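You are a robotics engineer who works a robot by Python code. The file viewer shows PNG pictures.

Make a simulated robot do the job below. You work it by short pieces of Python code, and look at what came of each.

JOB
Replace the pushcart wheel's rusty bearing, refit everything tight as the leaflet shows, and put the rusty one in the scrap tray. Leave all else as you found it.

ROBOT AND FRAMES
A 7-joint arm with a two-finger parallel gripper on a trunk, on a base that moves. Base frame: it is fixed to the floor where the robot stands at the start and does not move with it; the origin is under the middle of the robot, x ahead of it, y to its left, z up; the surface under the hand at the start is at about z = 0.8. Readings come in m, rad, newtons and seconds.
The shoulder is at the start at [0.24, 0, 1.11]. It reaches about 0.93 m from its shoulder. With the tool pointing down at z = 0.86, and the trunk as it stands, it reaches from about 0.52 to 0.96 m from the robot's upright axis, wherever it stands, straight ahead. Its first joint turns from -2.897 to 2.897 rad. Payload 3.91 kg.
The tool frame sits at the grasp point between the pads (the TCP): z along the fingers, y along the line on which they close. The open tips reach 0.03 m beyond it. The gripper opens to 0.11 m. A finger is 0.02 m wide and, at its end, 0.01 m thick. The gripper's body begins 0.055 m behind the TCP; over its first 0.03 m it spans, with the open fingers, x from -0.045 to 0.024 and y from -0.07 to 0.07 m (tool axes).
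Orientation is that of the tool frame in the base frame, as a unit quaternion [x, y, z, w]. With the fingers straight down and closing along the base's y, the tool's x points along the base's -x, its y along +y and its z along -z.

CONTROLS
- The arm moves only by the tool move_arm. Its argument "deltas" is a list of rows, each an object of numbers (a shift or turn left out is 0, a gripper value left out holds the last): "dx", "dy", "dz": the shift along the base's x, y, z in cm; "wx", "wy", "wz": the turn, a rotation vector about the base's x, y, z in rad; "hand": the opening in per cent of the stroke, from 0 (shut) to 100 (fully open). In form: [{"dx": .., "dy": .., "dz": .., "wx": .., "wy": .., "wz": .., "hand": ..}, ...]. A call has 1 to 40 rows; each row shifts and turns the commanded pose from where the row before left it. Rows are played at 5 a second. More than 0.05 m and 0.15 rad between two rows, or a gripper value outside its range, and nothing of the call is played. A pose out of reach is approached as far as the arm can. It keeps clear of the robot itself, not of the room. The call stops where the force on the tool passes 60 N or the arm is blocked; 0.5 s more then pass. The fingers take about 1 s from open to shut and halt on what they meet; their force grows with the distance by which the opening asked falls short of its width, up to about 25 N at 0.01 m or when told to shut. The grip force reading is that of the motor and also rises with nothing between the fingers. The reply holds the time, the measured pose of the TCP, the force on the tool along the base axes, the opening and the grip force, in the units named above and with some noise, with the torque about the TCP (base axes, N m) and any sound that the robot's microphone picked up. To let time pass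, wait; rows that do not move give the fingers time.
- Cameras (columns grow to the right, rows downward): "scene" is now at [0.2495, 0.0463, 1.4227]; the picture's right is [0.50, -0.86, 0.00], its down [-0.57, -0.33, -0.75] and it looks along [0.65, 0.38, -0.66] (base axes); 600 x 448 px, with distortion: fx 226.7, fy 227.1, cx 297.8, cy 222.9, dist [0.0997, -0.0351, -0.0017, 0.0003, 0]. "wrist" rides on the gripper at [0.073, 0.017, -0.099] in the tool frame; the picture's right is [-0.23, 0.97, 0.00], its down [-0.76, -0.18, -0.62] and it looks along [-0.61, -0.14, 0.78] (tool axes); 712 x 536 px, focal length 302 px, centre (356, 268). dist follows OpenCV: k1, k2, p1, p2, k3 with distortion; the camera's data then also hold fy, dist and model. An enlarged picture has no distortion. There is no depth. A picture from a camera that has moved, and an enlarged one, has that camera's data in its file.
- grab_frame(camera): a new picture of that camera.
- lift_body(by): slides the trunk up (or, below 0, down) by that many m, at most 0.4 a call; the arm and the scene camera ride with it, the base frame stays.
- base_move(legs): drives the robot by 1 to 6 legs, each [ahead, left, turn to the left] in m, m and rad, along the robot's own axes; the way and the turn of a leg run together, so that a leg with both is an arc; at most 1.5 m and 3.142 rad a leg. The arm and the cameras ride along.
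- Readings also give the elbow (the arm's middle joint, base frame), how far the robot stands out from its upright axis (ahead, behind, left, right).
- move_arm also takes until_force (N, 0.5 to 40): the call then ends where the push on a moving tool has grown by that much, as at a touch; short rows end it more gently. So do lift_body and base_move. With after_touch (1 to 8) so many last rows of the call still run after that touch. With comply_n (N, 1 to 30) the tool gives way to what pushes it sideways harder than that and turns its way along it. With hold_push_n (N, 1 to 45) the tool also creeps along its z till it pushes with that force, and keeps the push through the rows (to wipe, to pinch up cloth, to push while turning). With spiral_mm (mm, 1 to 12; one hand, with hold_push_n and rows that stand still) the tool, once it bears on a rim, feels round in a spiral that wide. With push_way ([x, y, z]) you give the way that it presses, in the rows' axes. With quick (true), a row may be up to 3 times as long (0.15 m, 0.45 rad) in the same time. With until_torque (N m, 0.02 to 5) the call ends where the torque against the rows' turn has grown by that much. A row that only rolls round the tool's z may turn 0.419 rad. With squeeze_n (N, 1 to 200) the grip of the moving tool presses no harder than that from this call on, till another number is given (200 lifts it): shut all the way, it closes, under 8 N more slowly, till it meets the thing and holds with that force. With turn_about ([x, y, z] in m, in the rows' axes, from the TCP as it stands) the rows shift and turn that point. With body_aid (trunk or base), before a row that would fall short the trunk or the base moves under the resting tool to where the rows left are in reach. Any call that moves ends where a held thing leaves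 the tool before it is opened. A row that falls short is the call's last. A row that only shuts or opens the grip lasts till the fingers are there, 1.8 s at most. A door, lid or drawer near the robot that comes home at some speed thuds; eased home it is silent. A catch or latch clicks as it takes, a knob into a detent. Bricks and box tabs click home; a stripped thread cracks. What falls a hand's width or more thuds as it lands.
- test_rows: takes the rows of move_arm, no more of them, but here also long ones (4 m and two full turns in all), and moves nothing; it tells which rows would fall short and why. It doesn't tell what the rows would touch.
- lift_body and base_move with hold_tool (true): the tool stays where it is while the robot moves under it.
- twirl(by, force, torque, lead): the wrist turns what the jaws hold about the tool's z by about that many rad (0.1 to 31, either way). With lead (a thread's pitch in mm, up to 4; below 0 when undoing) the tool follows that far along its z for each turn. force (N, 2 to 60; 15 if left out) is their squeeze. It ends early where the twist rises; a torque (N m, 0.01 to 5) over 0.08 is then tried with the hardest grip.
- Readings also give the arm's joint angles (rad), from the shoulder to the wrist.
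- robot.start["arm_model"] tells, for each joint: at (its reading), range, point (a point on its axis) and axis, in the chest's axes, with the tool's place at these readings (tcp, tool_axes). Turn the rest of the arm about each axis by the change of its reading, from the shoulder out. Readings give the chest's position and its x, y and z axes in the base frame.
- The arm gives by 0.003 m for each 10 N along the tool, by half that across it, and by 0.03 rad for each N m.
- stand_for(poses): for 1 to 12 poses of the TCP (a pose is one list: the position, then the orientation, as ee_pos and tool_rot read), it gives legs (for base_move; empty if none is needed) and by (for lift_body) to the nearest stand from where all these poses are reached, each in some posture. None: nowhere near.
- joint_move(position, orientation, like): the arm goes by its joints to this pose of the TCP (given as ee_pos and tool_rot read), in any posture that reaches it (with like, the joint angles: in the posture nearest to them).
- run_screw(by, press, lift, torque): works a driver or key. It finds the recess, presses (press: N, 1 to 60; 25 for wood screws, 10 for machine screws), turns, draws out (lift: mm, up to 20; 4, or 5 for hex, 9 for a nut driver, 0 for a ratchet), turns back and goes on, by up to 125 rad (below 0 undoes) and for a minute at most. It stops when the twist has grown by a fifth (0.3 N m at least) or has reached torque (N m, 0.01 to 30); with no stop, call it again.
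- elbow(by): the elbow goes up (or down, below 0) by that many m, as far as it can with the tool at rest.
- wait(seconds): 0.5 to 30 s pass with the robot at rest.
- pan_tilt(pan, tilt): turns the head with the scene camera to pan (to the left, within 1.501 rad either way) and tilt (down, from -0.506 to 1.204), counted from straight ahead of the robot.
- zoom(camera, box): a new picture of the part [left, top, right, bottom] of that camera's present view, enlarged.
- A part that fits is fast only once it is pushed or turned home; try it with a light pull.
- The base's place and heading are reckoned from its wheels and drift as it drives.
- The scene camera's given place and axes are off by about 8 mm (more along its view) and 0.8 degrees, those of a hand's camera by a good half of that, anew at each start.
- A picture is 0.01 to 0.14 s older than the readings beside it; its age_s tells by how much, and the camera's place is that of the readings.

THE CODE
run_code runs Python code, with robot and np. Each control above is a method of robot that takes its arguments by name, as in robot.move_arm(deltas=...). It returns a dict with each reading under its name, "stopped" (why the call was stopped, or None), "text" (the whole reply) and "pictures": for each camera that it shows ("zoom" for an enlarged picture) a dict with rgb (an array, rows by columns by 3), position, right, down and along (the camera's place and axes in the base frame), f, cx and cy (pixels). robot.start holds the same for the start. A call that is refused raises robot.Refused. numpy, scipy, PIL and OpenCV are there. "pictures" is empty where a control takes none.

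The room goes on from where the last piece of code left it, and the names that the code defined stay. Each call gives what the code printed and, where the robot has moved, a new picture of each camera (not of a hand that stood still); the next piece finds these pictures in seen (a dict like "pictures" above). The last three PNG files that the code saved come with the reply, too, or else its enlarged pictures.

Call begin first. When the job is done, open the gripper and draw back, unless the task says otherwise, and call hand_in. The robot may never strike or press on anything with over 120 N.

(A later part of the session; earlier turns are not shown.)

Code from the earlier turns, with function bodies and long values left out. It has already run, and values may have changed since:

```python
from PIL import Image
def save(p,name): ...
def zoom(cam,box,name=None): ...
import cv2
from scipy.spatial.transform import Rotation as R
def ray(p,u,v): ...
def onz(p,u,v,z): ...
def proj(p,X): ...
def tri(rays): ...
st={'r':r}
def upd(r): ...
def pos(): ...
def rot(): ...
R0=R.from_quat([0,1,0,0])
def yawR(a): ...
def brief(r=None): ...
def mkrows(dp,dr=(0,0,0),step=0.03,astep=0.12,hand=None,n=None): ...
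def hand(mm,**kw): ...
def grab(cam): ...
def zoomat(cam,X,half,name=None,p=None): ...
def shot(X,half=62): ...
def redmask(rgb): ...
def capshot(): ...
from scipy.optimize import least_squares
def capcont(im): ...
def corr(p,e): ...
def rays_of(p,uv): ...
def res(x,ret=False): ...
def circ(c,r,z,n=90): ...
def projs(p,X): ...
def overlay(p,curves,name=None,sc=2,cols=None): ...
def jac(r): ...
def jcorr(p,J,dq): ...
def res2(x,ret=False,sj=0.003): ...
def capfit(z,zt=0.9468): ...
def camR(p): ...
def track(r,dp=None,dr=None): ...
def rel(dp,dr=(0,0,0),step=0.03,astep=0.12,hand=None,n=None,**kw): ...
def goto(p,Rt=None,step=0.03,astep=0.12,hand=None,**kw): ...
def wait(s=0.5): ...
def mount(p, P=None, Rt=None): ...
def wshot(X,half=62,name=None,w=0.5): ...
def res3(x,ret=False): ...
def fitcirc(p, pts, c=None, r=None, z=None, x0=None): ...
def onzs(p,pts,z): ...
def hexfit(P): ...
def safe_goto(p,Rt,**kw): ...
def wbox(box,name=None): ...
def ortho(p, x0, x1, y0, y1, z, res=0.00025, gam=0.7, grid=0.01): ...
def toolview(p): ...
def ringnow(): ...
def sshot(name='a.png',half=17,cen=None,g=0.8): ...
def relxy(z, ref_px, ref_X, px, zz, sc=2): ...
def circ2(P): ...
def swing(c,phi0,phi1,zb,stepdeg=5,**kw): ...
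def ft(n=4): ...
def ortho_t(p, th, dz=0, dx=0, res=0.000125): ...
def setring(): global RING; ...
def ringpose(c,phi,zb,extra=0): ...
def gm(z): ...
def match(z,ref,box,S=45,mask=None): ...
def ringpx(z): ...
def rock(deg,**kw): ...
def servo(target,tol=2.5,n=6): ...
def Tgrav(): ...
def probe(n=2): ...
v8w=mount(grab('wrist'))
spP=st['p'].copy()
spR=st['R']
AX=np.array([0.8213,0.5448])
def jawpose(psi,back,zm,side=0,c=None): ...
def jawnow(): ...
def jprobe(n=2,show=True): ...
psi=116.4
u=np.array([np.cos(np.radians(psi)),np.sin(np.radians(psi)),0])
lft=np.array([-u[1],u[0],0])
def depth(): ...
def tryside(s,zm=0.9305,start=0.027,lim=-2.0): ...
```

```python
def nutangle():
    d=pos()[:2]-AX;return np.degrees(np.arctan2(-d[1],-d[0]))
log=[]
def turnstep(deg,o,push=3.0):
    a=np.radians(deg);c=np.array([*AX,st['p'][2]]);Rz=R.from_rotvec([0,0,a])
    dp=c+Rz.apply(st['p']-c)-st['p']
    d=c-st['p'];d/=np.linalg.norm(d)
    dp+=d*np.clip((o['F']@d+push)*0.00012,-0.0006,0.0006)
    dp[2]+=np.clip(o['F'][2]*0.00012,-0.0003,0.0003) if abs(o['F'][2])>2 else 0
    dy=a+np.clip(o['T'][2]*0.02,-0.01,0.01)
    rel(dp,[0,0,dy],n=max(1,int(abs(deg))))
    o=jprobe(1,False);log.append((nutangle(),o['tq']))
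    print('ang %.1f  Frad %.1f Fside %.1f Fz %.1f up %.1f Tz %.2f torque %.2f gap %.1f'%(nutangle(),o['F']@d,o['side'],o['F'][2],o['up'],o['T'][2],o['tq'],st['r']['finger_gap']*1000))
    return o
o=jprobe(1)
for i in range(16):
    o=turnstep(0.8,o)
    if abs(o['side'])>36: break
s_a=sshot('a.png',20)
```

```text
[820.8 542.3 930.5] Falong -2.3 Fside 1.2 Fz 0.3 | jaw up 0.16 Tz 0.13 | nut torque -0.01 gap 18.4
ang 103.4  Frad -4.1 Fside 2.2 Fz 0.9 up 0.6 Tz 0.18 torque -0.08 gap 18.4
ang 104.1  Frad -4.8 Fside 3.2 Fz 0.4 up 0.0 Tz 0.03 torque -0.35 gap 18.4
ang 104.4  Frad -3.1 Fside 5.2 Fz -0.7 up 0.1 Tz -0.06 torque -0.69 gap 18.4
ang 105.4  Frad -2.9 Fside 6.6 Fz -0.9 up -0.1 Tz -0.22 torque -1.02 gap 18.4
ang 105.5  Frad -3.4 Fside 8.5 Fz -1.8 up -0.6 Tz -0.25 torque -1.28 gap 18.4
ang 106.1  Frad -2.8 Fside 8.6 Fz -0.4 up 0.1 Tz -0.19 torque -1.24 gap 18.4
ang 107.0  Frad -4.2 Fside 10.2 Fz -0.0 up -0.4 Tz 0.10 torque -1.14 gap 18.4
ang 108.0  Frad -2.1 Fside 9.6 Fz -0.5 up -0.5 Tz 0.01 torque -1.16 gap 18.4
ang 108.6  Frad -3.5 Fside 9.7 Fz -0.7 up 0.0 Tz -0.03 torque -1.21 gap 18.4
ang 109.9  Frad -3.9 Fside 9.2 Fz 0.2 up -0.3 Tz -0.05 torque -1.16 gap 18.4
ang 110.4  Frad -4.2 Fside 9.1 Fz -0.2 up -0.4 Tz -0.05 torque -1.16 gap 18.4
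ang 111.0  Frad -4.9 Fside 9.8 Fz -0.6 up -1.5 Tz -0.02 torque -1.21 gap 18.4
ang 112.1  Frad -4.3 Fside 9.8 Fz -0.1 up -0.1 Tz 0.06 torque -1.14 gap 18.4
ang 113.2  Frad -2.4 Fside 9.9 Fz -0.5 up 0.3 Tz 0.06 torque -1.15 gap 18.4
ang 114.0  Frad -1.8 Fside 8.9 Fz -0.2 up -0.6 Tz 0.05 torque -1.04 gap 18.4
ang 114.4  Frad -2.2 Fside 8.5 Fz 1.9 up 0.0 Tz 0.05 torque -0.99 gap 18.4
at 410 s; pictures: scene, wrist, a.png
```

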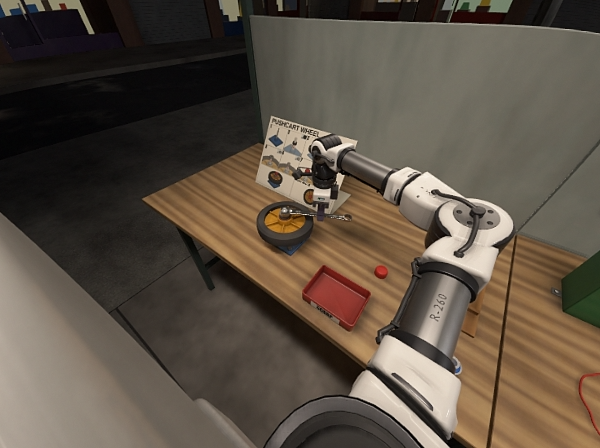

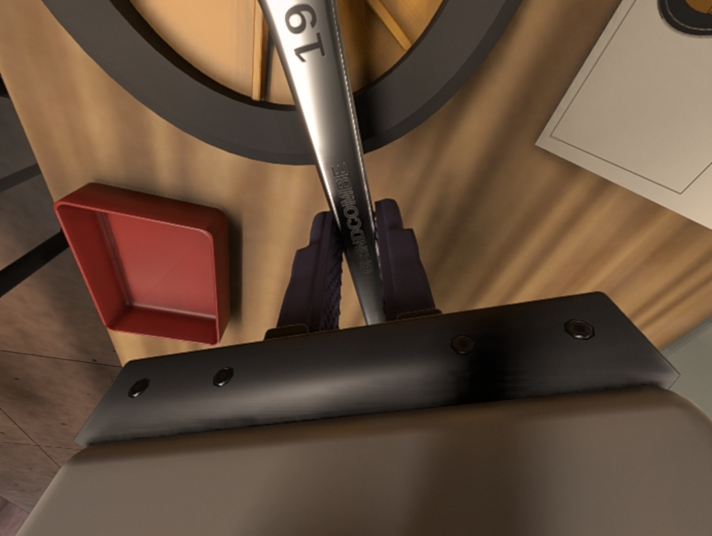

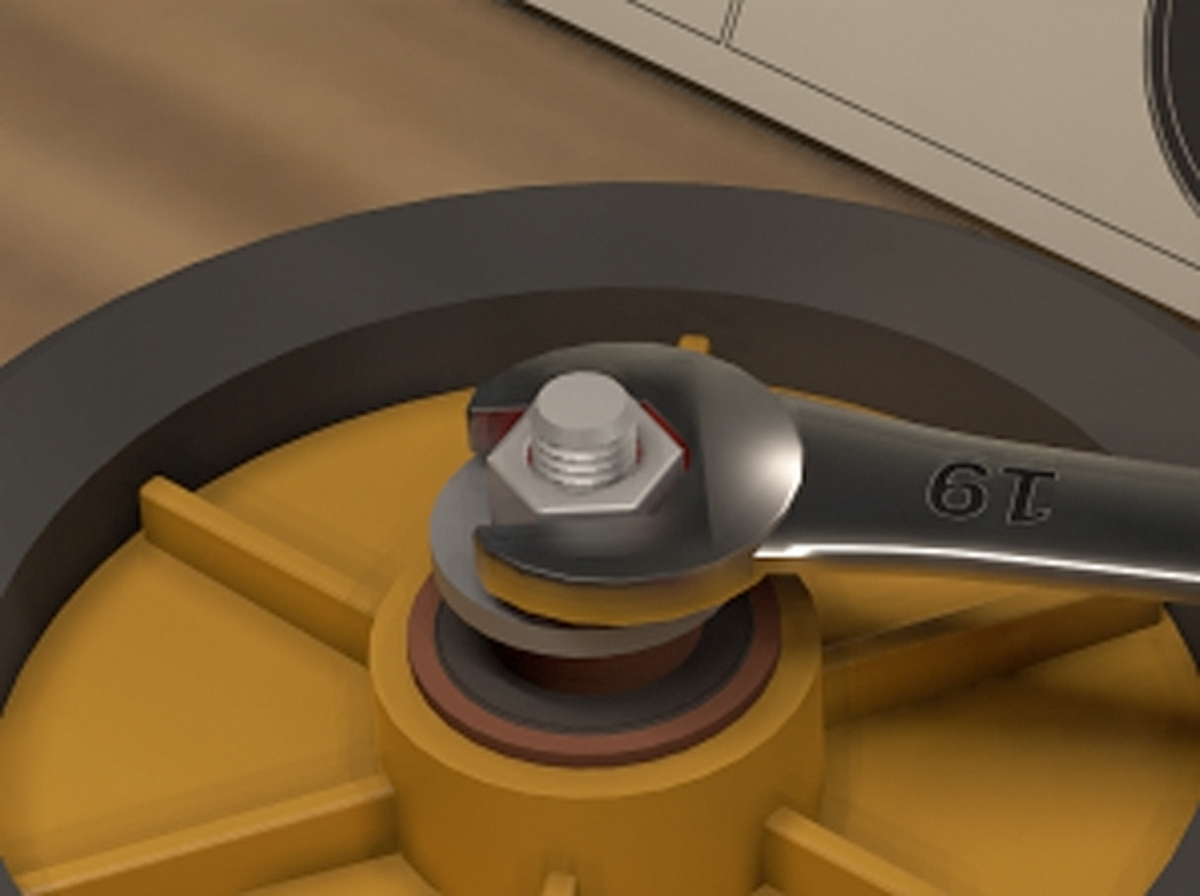

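```python
for i in range(15):
    o=turnstep(2.0,o)
    if abs(o['side'])>30 or nutangle()>143: break
s_a=sshot('a.png',20)
```

```text
ang 116.6  Frad -2.0 Fside 8.0 Fz 0.1 up -0.4 Tz 0.08 torque -0.90 gap 18.4
ang 118.7  Frad -3.9 Fside 7.1 Fz 1.6 up 0.4 Tz 0.16 torque -0.70 gap 18.4
ang 120.9  Frad -1.5 Fside 5.5 Fz -0.2 up 0.1 Tz -0.01 torque -0.68 gap 18.4
ang 123.2  Frad -0.9 Fside 5.6 Fz 1.1 up 0.2 Tz 0.22 torque -0.47 gap 18.4
ang 125.0  Frad -2.6 Fside 3.8 Fz 0.8 up 0.3 Tz 0.10 torque -0.36 gap 18.4
ang 127.4  Frad -1.2 Fside 3.1 Fz 1.1 up 0.3 Tz 0.10 torque -0.28 gap 18.4
ang 129.2  Frad -2.1 Fside 2.9 Fz 1.2 up 0.4 Tz 0.12 torque -0.23 gap 18.4
ang 131.7  Frad -2.1 Fside 1.1 Fz 0.2 up -0.6 Tz 0.13 torque -0.01 gap 18.4
ang 133.3  Frad -2.5 Fside 0.3 Fz 0.7 up 0.4 Tz 0.06 torque 0.03 gap 18.4
ang 135.5  Frad -3.9 Fside 0.8 Fz 0.4 up -0.3 Tz 0.13 torque 0.04 gap 18.4
ang 137.6  Frad -2.1 Fside 0.5 Fz 0.0 up -0.5 Tz 0.02 torque -0.04 gap 18.4
ang 139.9  Frad -2.5 Fside 0.9 Fz 0.2 up -0.5 Tz 0.08 torque -0.03 gap 18.4
ang 141.8  Frad -3.0 Fside 0.5 Fz 0.4 up 0.2 Tz 0.07 torque 0.01 gap 18.4
ang 143.8  Frad -3.6 Fside 0.9 Fz 0.8 up 0.4 Tz 0.11 torque 0.01 gap 18.4
at 427 s; pictures: scene, wrist, a.png
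```

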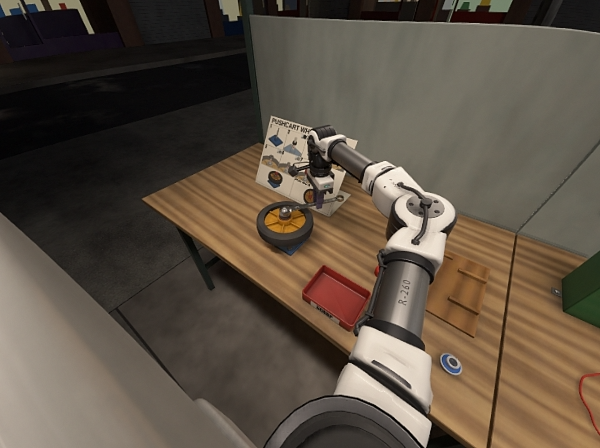

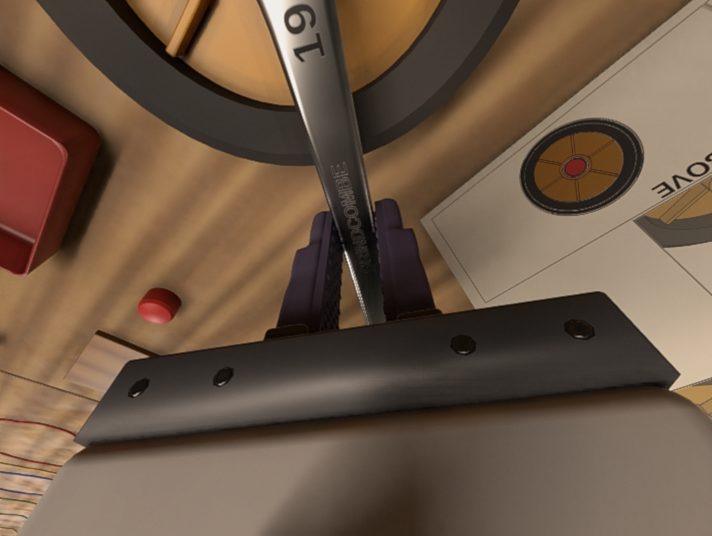

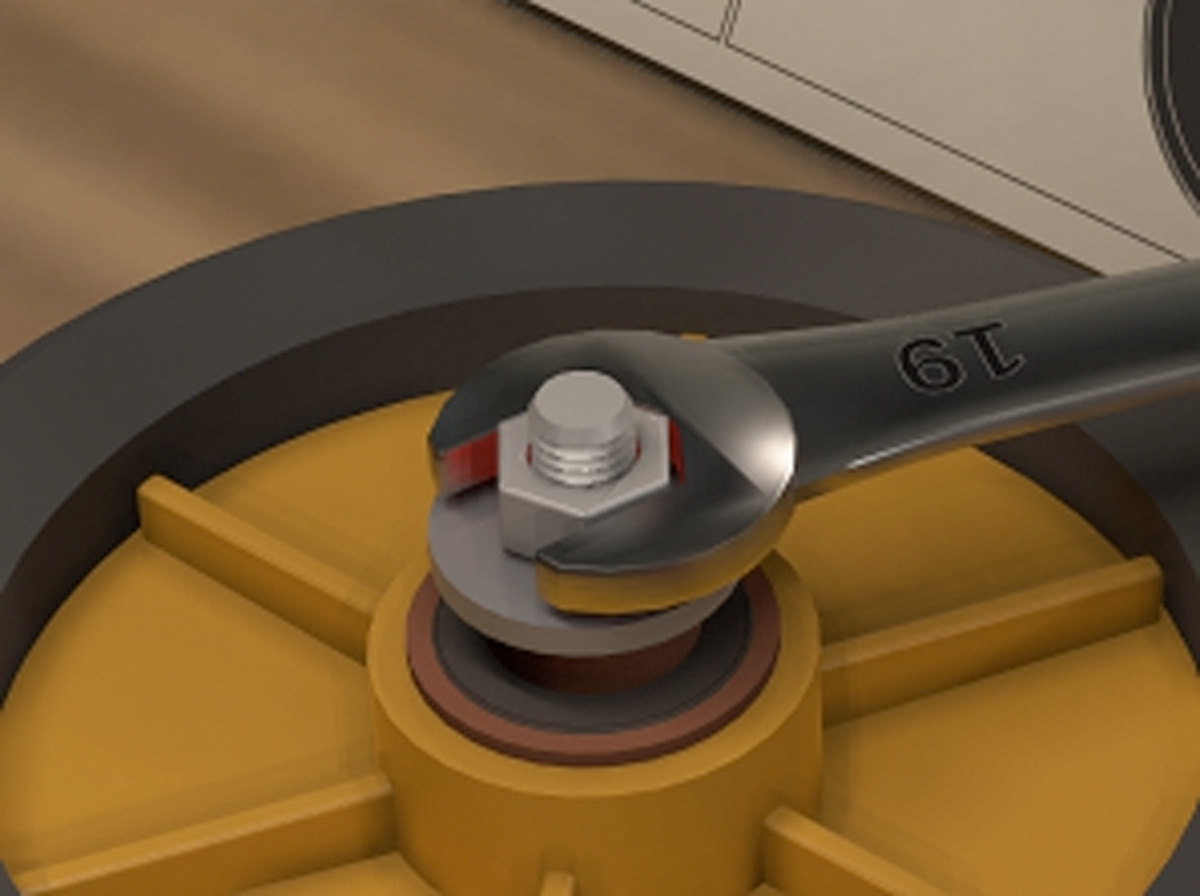

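```python
def toolphi():
    x=st['R'].apply([1,0,0]);return np.degrees(np.arctan2(x[1],x[0]))
psi=toolphi()+15.7;print(psi);u=np.array([np.cos(np.radians(psi)),np.sin(np.radians(psi)),0])
rel(-u*0.028,step=0.002,until_force=8); jprobe(1)
rel([0,0,0.07],step=0.015)
safe_goto([0.88,0.25,1.02],yawR(np.radians(-40)))
def put_spanner():
    safe_goto([spP[0],spP[1],1.0],spR); goto([spP[0],spP[1],0.852],spR)
    r=rel([0,0,-0.016],step=0.001,until_force=3); brief()
    hand(40); wait(0.5); rel([0,0,0.04],step=0.01); wait()
    return mount(grab('wrist'))
v9w=put_spanner()
Image.fromarray(np.vstack([ortho(p,0.79,1.07,-0.06,0.03,0.826,0.0002) for p in (v8w,v9w)])).save('a.png')
goto([0.93,-0.01,1.02],R0); safe_goto([*AX,1.02],R0); goto([*AX,0.985],R0)
n2=wshot([*AX,0.93],60,'b.png'); brief()
```

```text
158.18882435297505
[849.1 531.5 930.3] Falong -0.2 Fside -0.3 Fz 0.1 | jaw up -0.10 Tz -0.02 | nut torque 0.02 gap 18.4
STOP stopped in row 14: the force on the tool changed by as much as was asked; the commanded pose now lies on the row's line, as far along as the tool got
pos [ 0.9523 -0.0198  0.8418] rv [ 0.004  0.    -0.09 ] F [-0.2, 0.2, 1.1] T [-0.01, 0.15, 0.01] gap 0.0184 grip 24.7 stop stopped in row 14: the force on the tool changed by as much as was asked; the commanded pose now lies on the row's line, as far along as the tool got
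pos [0.82   0.5453 0.985 ] rv [0.    0.002 0.002] F [0.4, 0.3, 0.3] T [0.0, -0.03, 0.0] gap 0.0402 grip 0.0 stop None
at 452 s; pictures: scene, wrist, a.png, b.png
```

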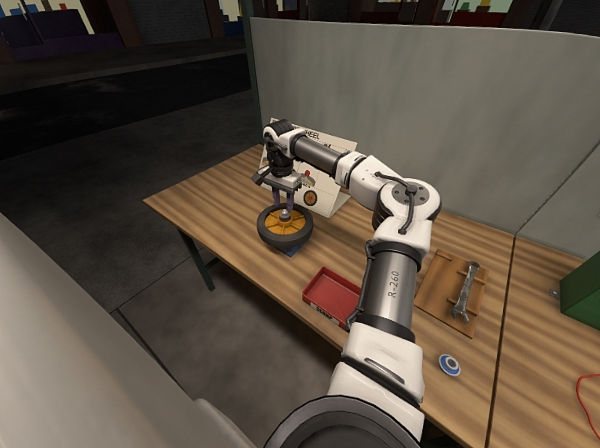

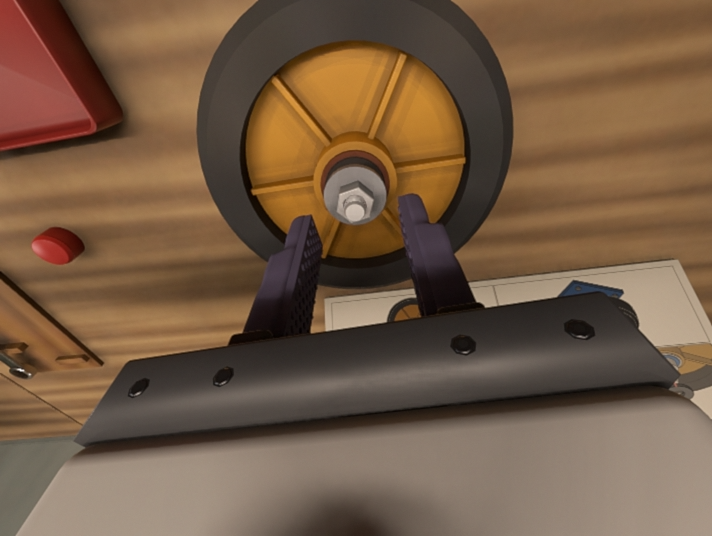

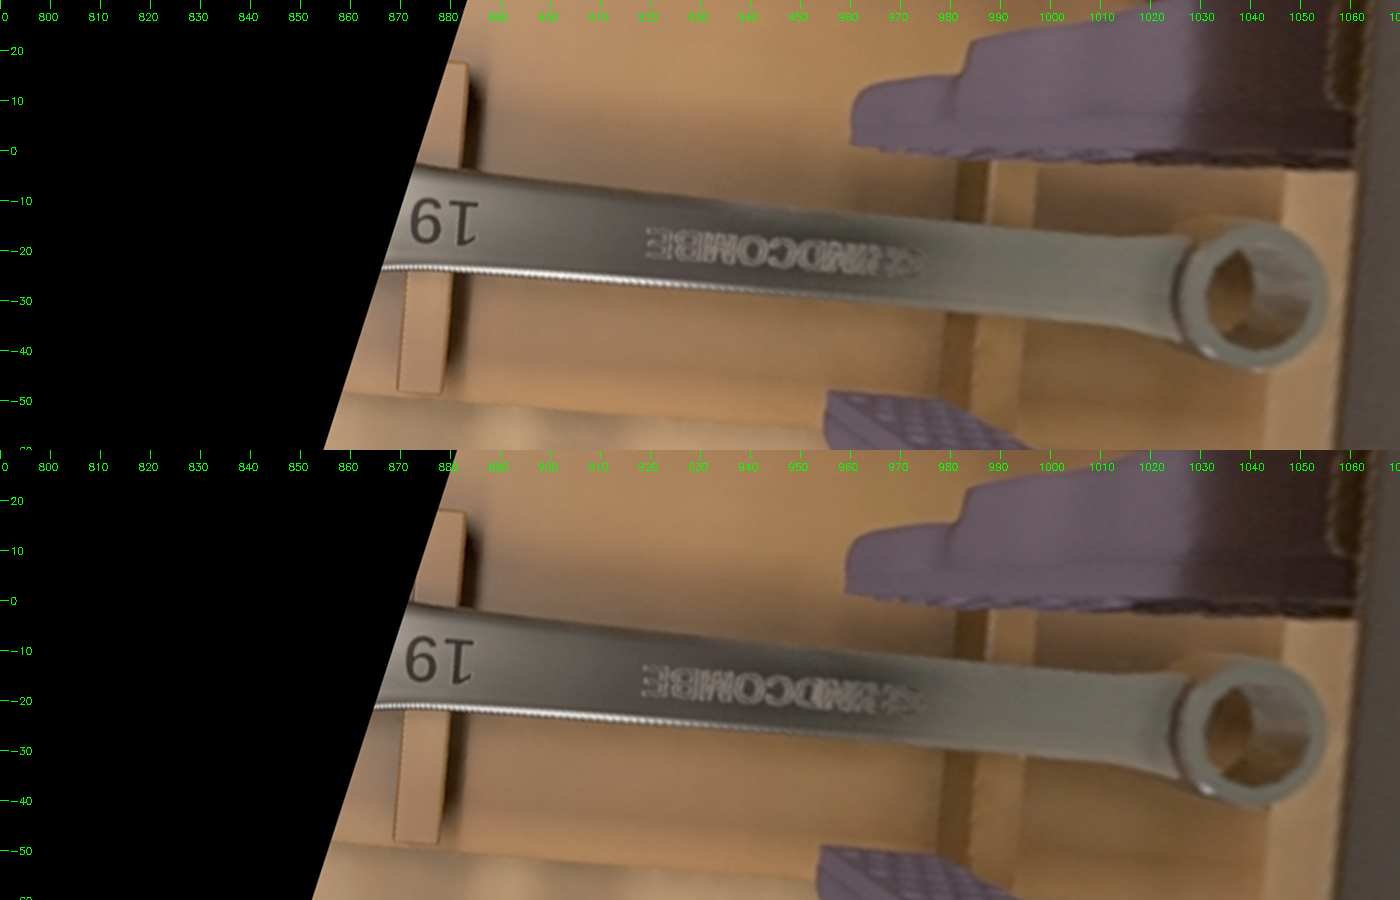

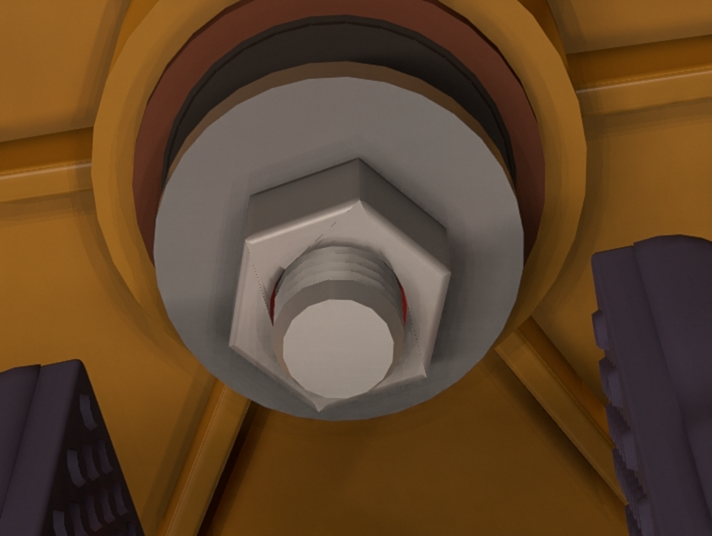

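```python
c,rr,an=hexfit(onzs(n2,[(360,200),(451,272),(426,377),(319,412),(230,345),(246,240)],.9362));print(c,rr,an,st['p'])
AX=np.array([0.8213,0.5443])
goto([*AX,0.985],yawR(np.radians(an))); hand(32)
goto([*AX,0.9578],yawR(np.radians(an)),step=0.003,until_force=5)
def inTool(z,pts,zw):
    # pixel points on the world plane zw, given relative to the TCP (base axes)
    return onzs(z,pts,zw)-z['P']
n3=wshot([*AX,0.932],60); brief()
def hexc(c,an,z,r=0.01097):
    t=np.radians(an+60*np.arange(7));return np.c_[c[0]+r*np.cos(t),c[1]+r*np.sin(t),np.full(7,z)]
overlay(n3,[hexc(st['p'],an,.9362),circ(st['p'],.0180,.9255),circ(st['p'],.0048,.943)],'a.png')
```

```text
[0.822 0.543] 0.010814142498233204 -22.724336202372058 [0.821  0.5449 0.9849]
pos [0.8238 0.5432 0.958 ] rv [ 0.002   0.002  -0.3968] F [0.4, -0.1, 1.1] T [-0.03, 0.02, -0.02] gap 0.0321 grip 0.1 stop None
at 457 s; pictures: scene, wrist, a.png
```

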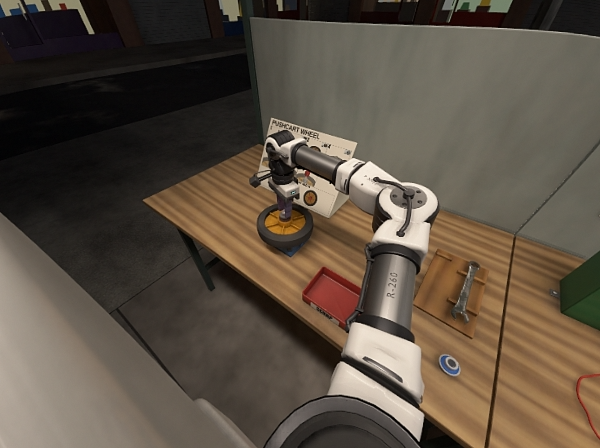

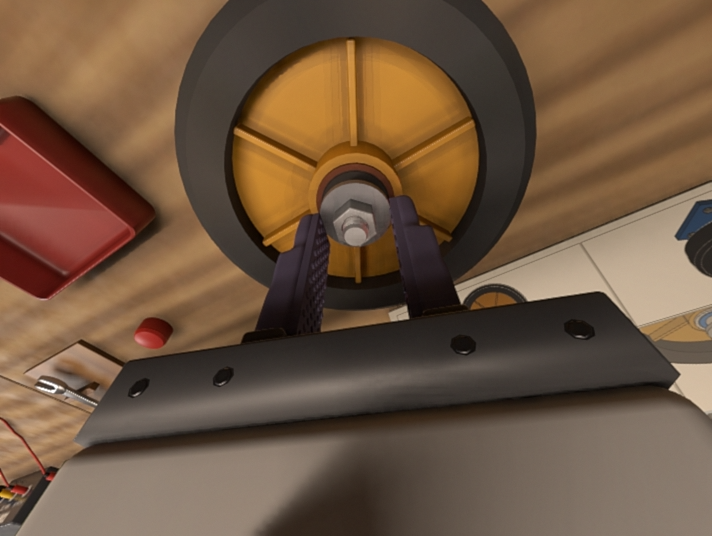

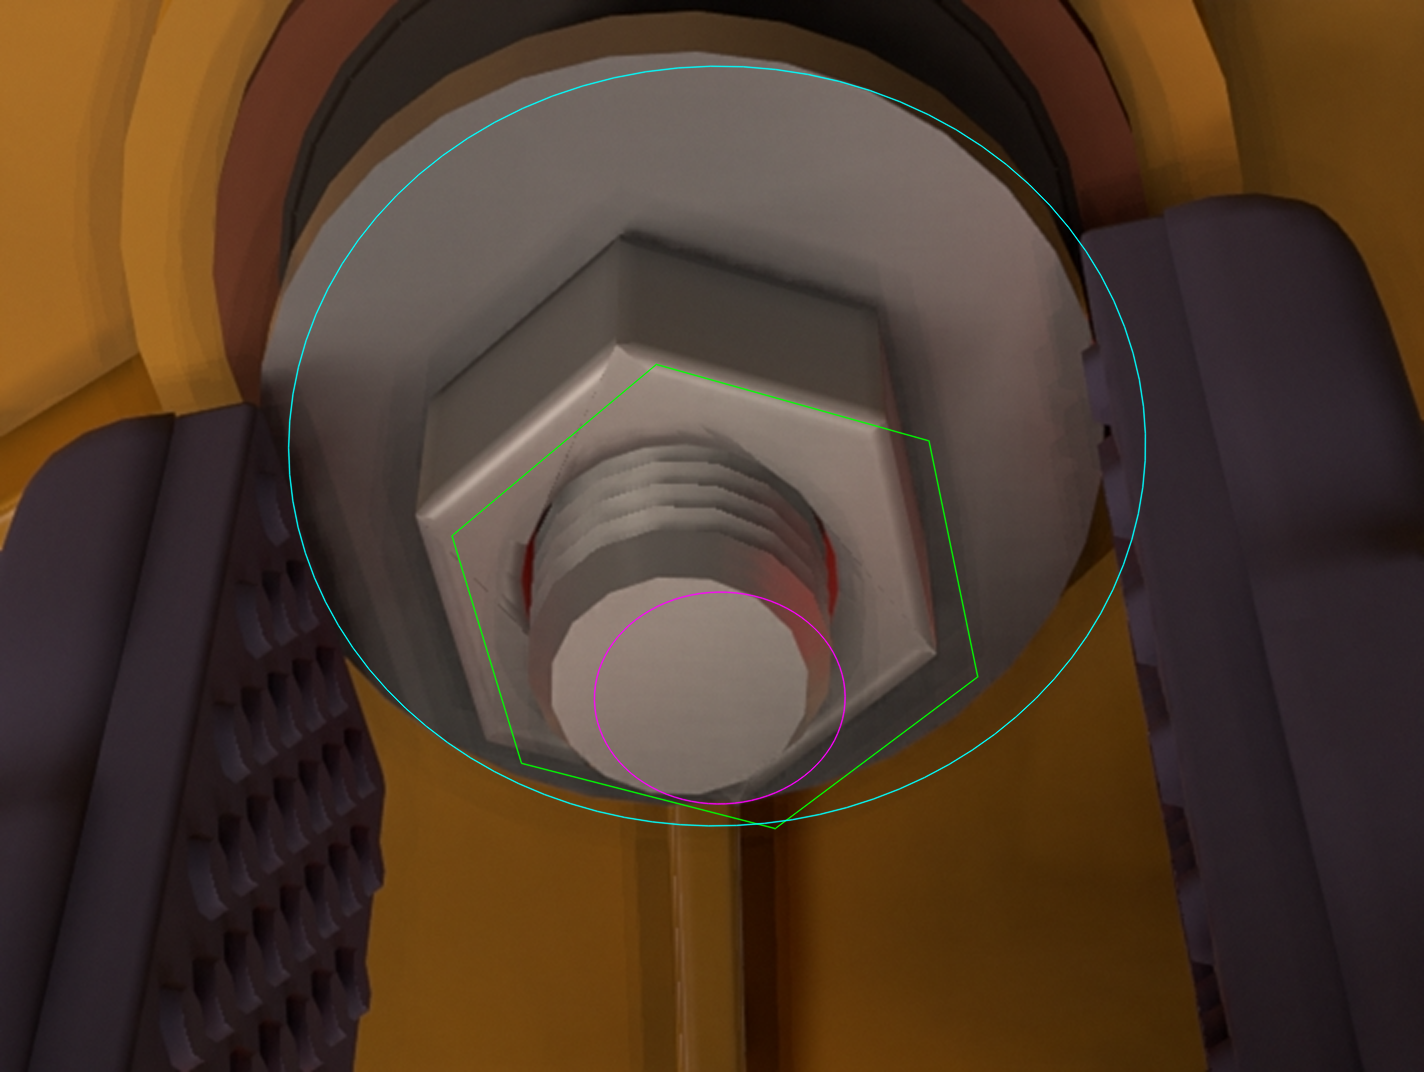

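```python
def edgefit(z,c,r,zz,span=0.003,arc=None,n=72,fit_r=False,it=3,show=None):
    f=cv2.GaussianBlur(np.log(z['rgb'].astype(np.float32)+10),(0,0),1.2);H,Wd=f.shape[:2]
    c=np.array(c[:2],float);t=np.linspace(0,2*np.pi,n,endpoint=False) if arc is None else np.radians(np.linspace(*arc,n))
    dirs=np.c_[np.cos(t),np.sin(t)]
    for k in range(it):
        s=np.linspace(-span,span,61);pts=[];w=[]
        for d in dirs:
            X=np.c_[c+np.outer(r+s,d),np.full(61,zz)];uv=projs(z,X)-0.5
            if uv.min()<2 or uv[:,0].max()>Wd-3 or uv[:,1].max()>H-3: continue
            v=cv2.remap(f,uv[None,:,0].astype(np.float32),uv[None,:,1].astype(np.float32),cv2.INTER_LINEAR)[0]
            g=np.linalg.norm(v[2:]-v[:-2],axis=1);j=g.argmax()
            if 0<j<len(g)-1: pts.append(X[j+1,:2]);w.append(g[j])
        pts=np.array(pts)
        sres=least_squares(lambda x:np.r_[(np.linalg.norm(pts-x[:2],axis=1)-(x[2] if fit_r else r))*1000,(x[2]-r)*1],np.r_[c,r],loss='cauchy',f_scale=0.15,x_scale=.001)
        c=sres.x[:2]; r=sres.x[2] if fit_r else r; span=max(span*0.5,0.0006)
    return c,r,float(np.mean(np.abs(sres.fun[:-1])<0.25))
c,rr,an2=hexfit(onzs(n3,np.array([(618,347),(885,420),(937,653),(738,803),(485,738),(417,517)])/2,.9362));print(c-st['p'][:2],rr,an2)
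print(edgefit(n3,c,.0048,.943,0.001,fit_r=True))
rel([*(c-st['p'][:2]),0])
for k in range(3):
    n3=wshot([*AX,0.932],60); c,_,q=edgefit(n3,st['p'],.0049,.943,0.0009);e=c-st['p'][:2];print(e,q)
    if np.linalg.norm(e)<0.0005: break
    rel([*e*0.8,0])
overlay(n3,[hexc(st['p'],an,.9362),circ(st['p'],.0180,.9255),circ(st['p'],.0048,.943)],'a.png')
hand(0,squeeze_n=15); r=wait(1); brief(); print(r['mean force'])
```

```text
[-0.0017 -0.0007] 0.010731673444035266 -22.625645031712537
(array([0.8206, 0.543 ]), np.float64(0.004905982062885474), 0.9722222222222222)
[ 0.0001 -0.0001] 0.9857142857142858
pos [0.8218 0.5442 0.9593] rv [ 0.002   0.002  -0.3968] F [0.3, 0.0, 0.4] T [-0.01, 0.01, -0.02] gap 0.0187 grip 14.4 stop None
[0.5, 0.21, -0.01]
at 460 s; pictures: scene, wrist, a.png
```

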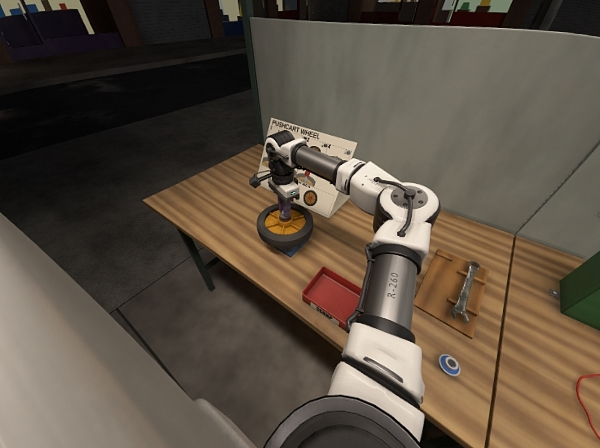

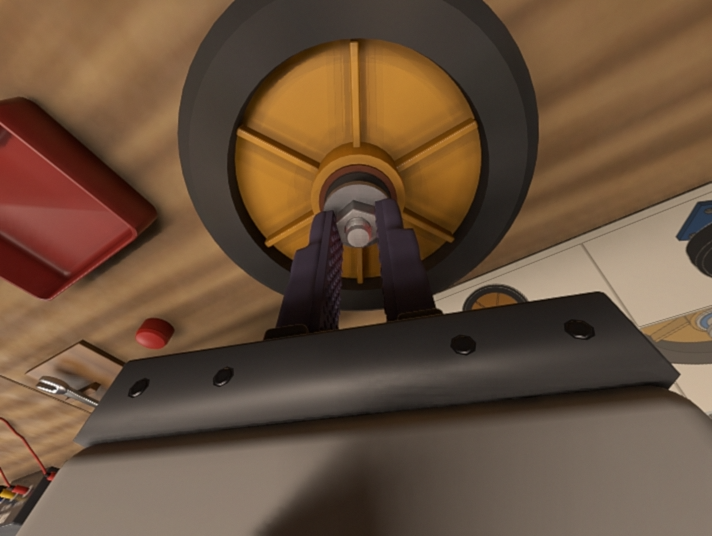

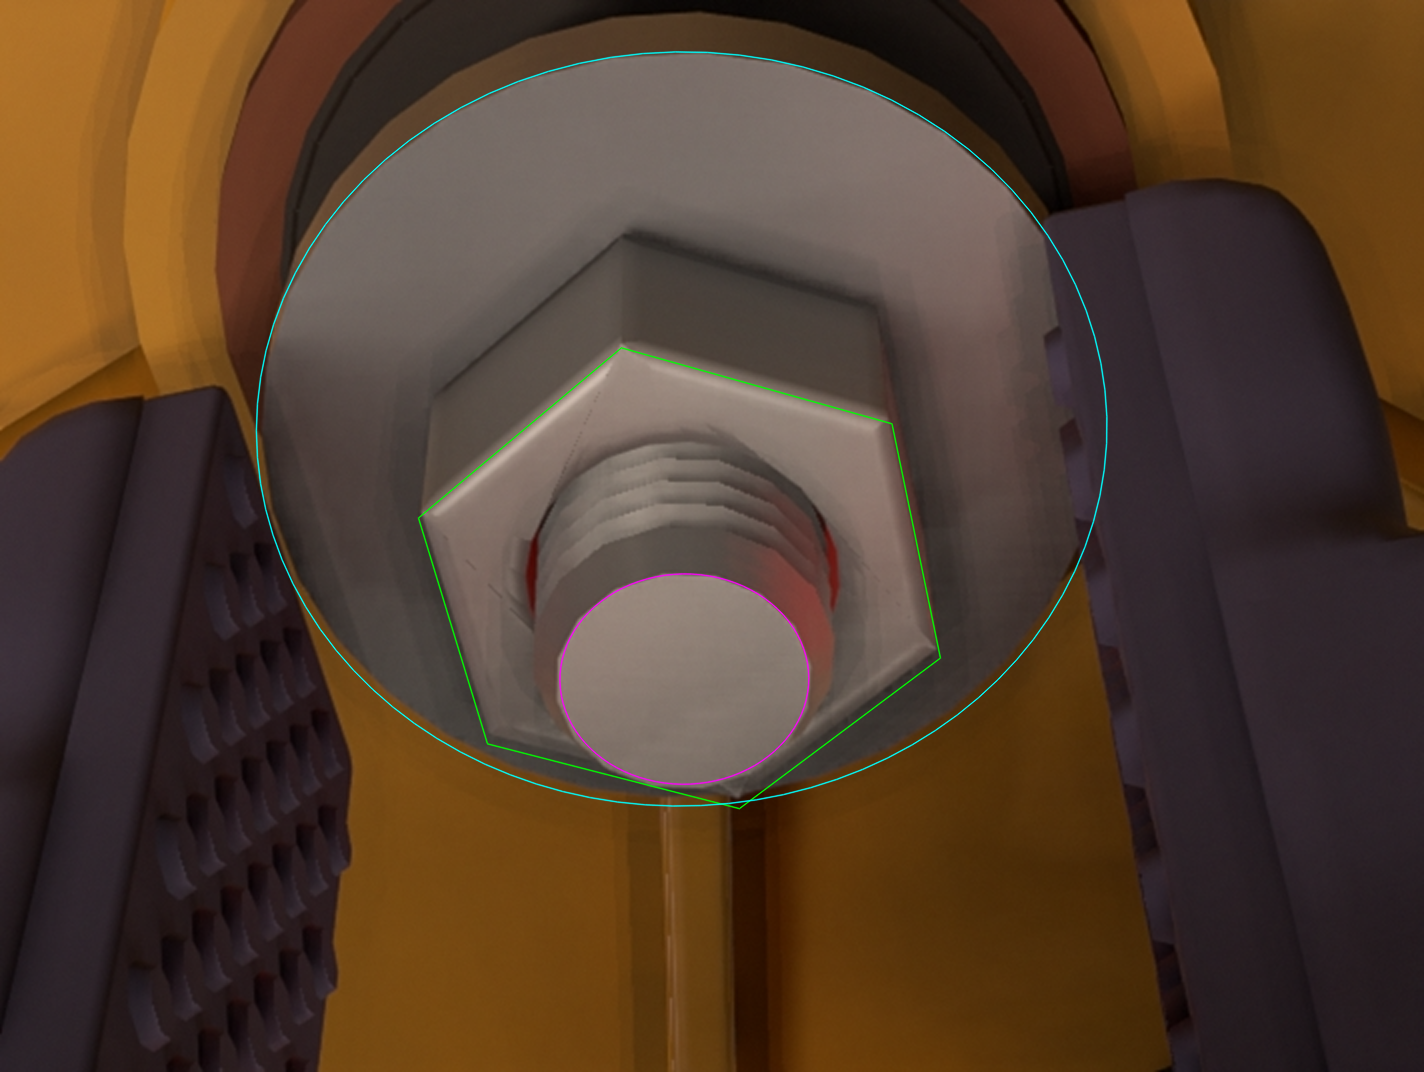

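```python
ref_nutgrip=wbox([296,165,420,258]); AXc=st['p'][:2].copy(); print(st['p'])
r=track(robot.twirl(by=-12.6,force=15,lead=-1.75)); print(r['text'])
n3=wbox([296,165,420,258],'a.png'); s_a=sshot('b.png',20)
```

```text
[0.8202 0.5433 0.9577]
time_s: 513.5
ee_pos: [0.8224, 0.5438, 0.9612]
tool_rot: [0.18, 0.984, -0.004, 0.002]
ft_force: [0.4, 1.2, 0.6]
mean force: [0.18, 0.04, 0.25]
ft_torque: [0.0, 0.02, 0.01]
finger_gap: 0.0293
grasp_force: 0.1
joint angles: [-0.059, 1.728, -1.627, 1.314, -1.408, 1.564, -1.419]
elbow: [0.7122, 0.1977, 1.165]
trunk travel left (down, up): [-0.626, 0.057]
robot x, y, heading: [0.1179, 0.1454, -0.002]
stands out: [0.748, 0.34, 0.467, 0.34]
chest position: [0.2594, 0.1465, 1.1098]
chest axes: [[1.0, -0.007, 0.0], [0.007, 1.0, 0.0], [0.0, 0.0, 1.0]]
head pan, tilt: [0.6, 0.752]
fingers rolled: -12.601
strokes: 5
at 514 s; pictures: scene, wrist, a.png, b.png
```

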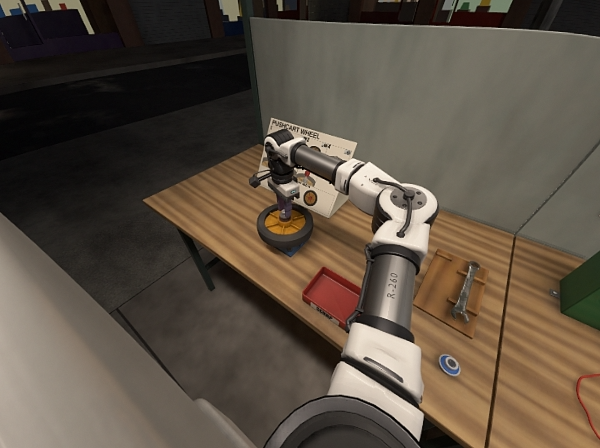

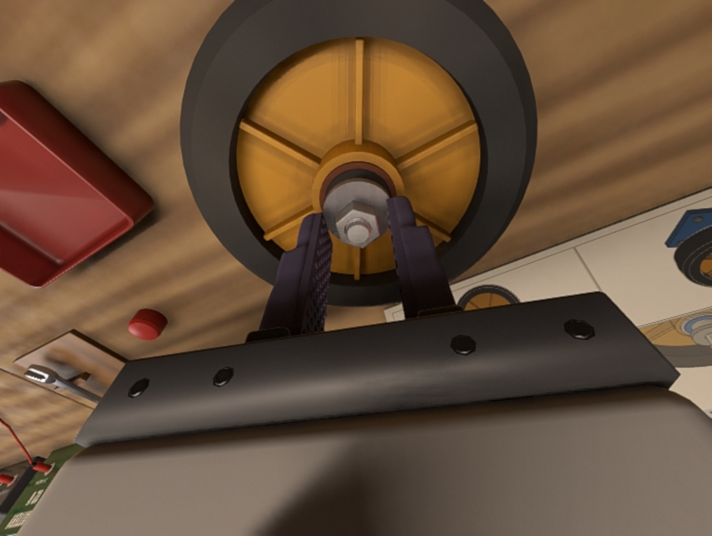

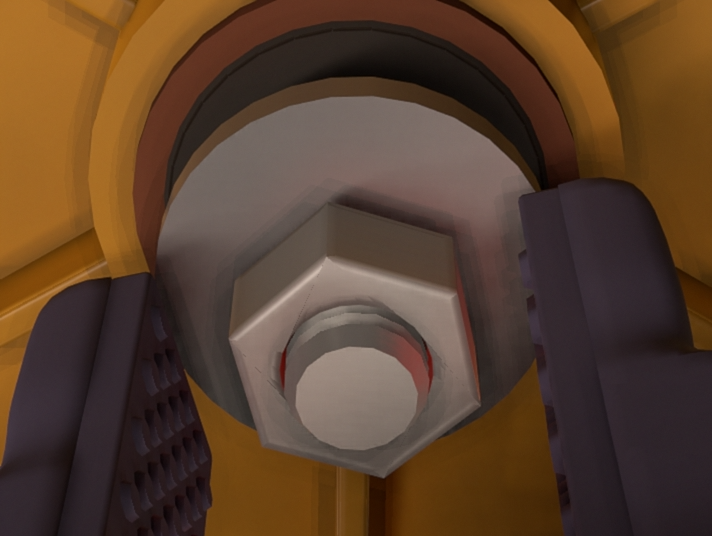

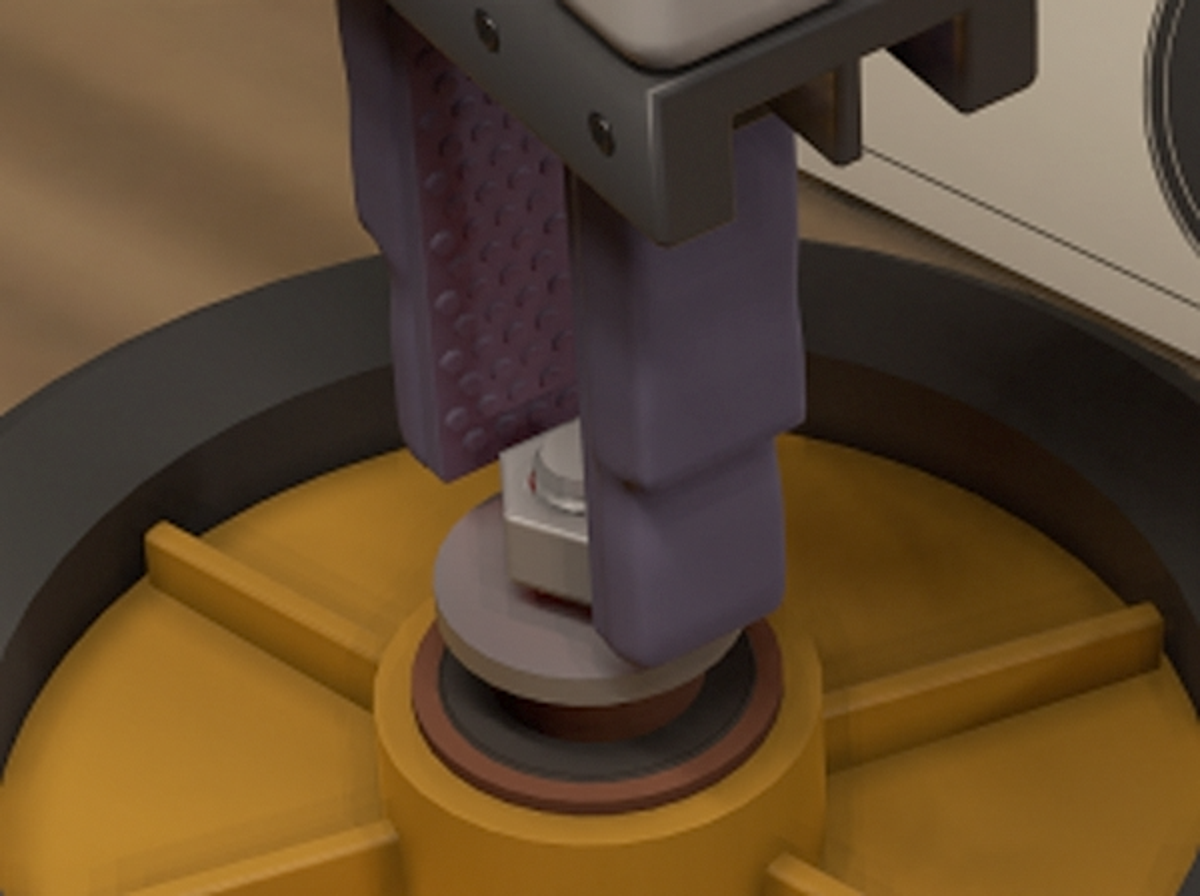

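```python
r=track(robot.twirl(by=-25.13,force=15,lead=-1.75)); print(r['text'])
n3=wbox([296,165,420,258],'a.png'); s_a=sshot('b.png',20)
```

```text
time_s: 565.8
ee_pos: [0.8224, 0.5432, 0.9672]
tool_rot: [-0.414, 0.91, -0.001, 0.002]
ft_force: [0.3, 0.0, -0.6]
ft_torque: [0.0, -0.03, -0.03]
finger_gap: 0.0185
grasp_force: 15.0
joint angles: [-0.054, 1.703, -1.576, 1.318, -1.447, 1.599, -2.63]
elbow: [0.7148, 0.1969, 1.1575]
trunk travel left (down, up): [-0.626, 0.057]
robot x, y, heading: [0.1179, 0.1454, -0.002]
stands out: [0.758, 0.34, 0.455, 0.34]
chest position: [0.2594, 0.1465, 1.1098]
chest axes: [[1.0, -0.007, 0.0], [0.007, 1.0, 0.0], [0.0, 0.0, 1.0]]
head pan, tilt: [0.6, 0.752]
fingers rolled: -13.788
strokes: 5
stopped: it has come off its thread and is still held
at 566 s; pictures: scene, wrist, a.png, b.png
```

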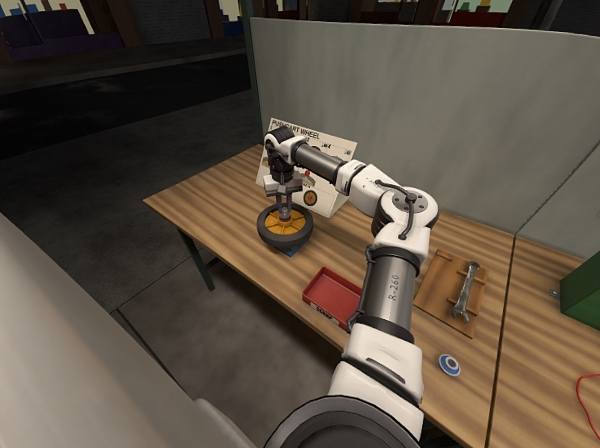

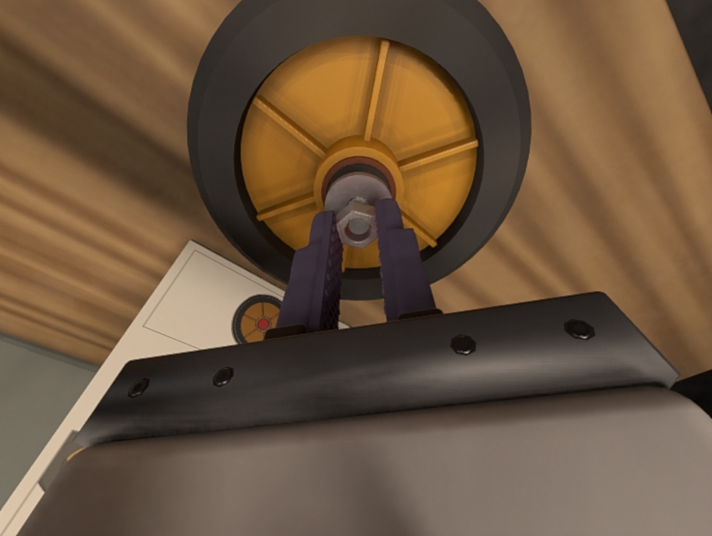

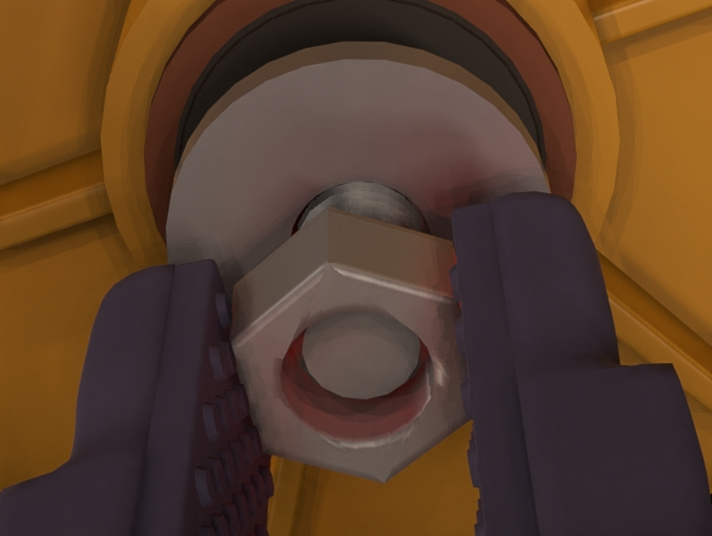

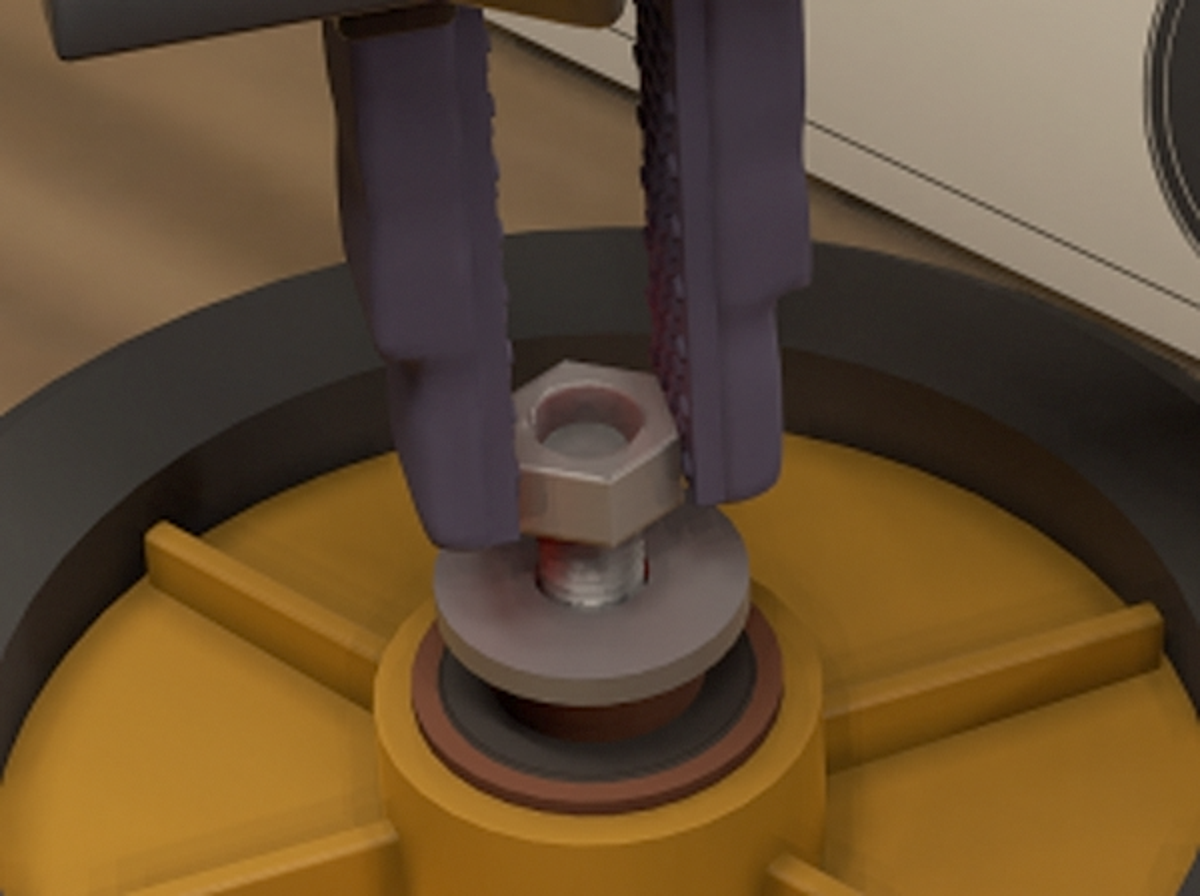

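```python
r=rel([0,0,0.012],step=0.002,until_force=6); brief()
n3=wbox([296,165,420,258],'a.png')
if not r['stopped']:
    rel([0,0,0.045],step=0.01); goto([*AX,1.02],R0)
    NUT=np.array([0.86,0.27])
    safe_goto([*NUT,1.02],R0); goto([*NUT,0.845],R0)
    r=rel([0,0,-0.02],step=0.001,until_force=3.5); brief(); nutP=st['p'].copy()
    hand(34); wait(0.5); rel([0,0,0.03],step=0.01); wshot([*NUT,0.805],60,'b.png')
```

```text
pos [0.8228 0.543  0.9808] rv [-0.0021 -0.0041  0.8539] F [-0.8, -0.2, -0.6] T [0.01, 0.01, -0.01] gap 0.0185 grip 14.8 stop None
STOP stopped in row 17: the force on the tool changed by as much as was asked; the commanded pose now lies on the row's line, as far along as the tool got
pos [0.8586 0.2711 0.8317] rv [0.002 0.    0.002] F [0.4, 0.2, 0.0] T [-0.02, 0.01, -0.01] gap 0.0185 grip 14.2 stop stopped in row 17: the force on the tool changed by as much as was asked; the commanded pose now lies on the row's line, as far along as the tool got
at 582 s; pictures: scene, wrist, a.png, b.png
```

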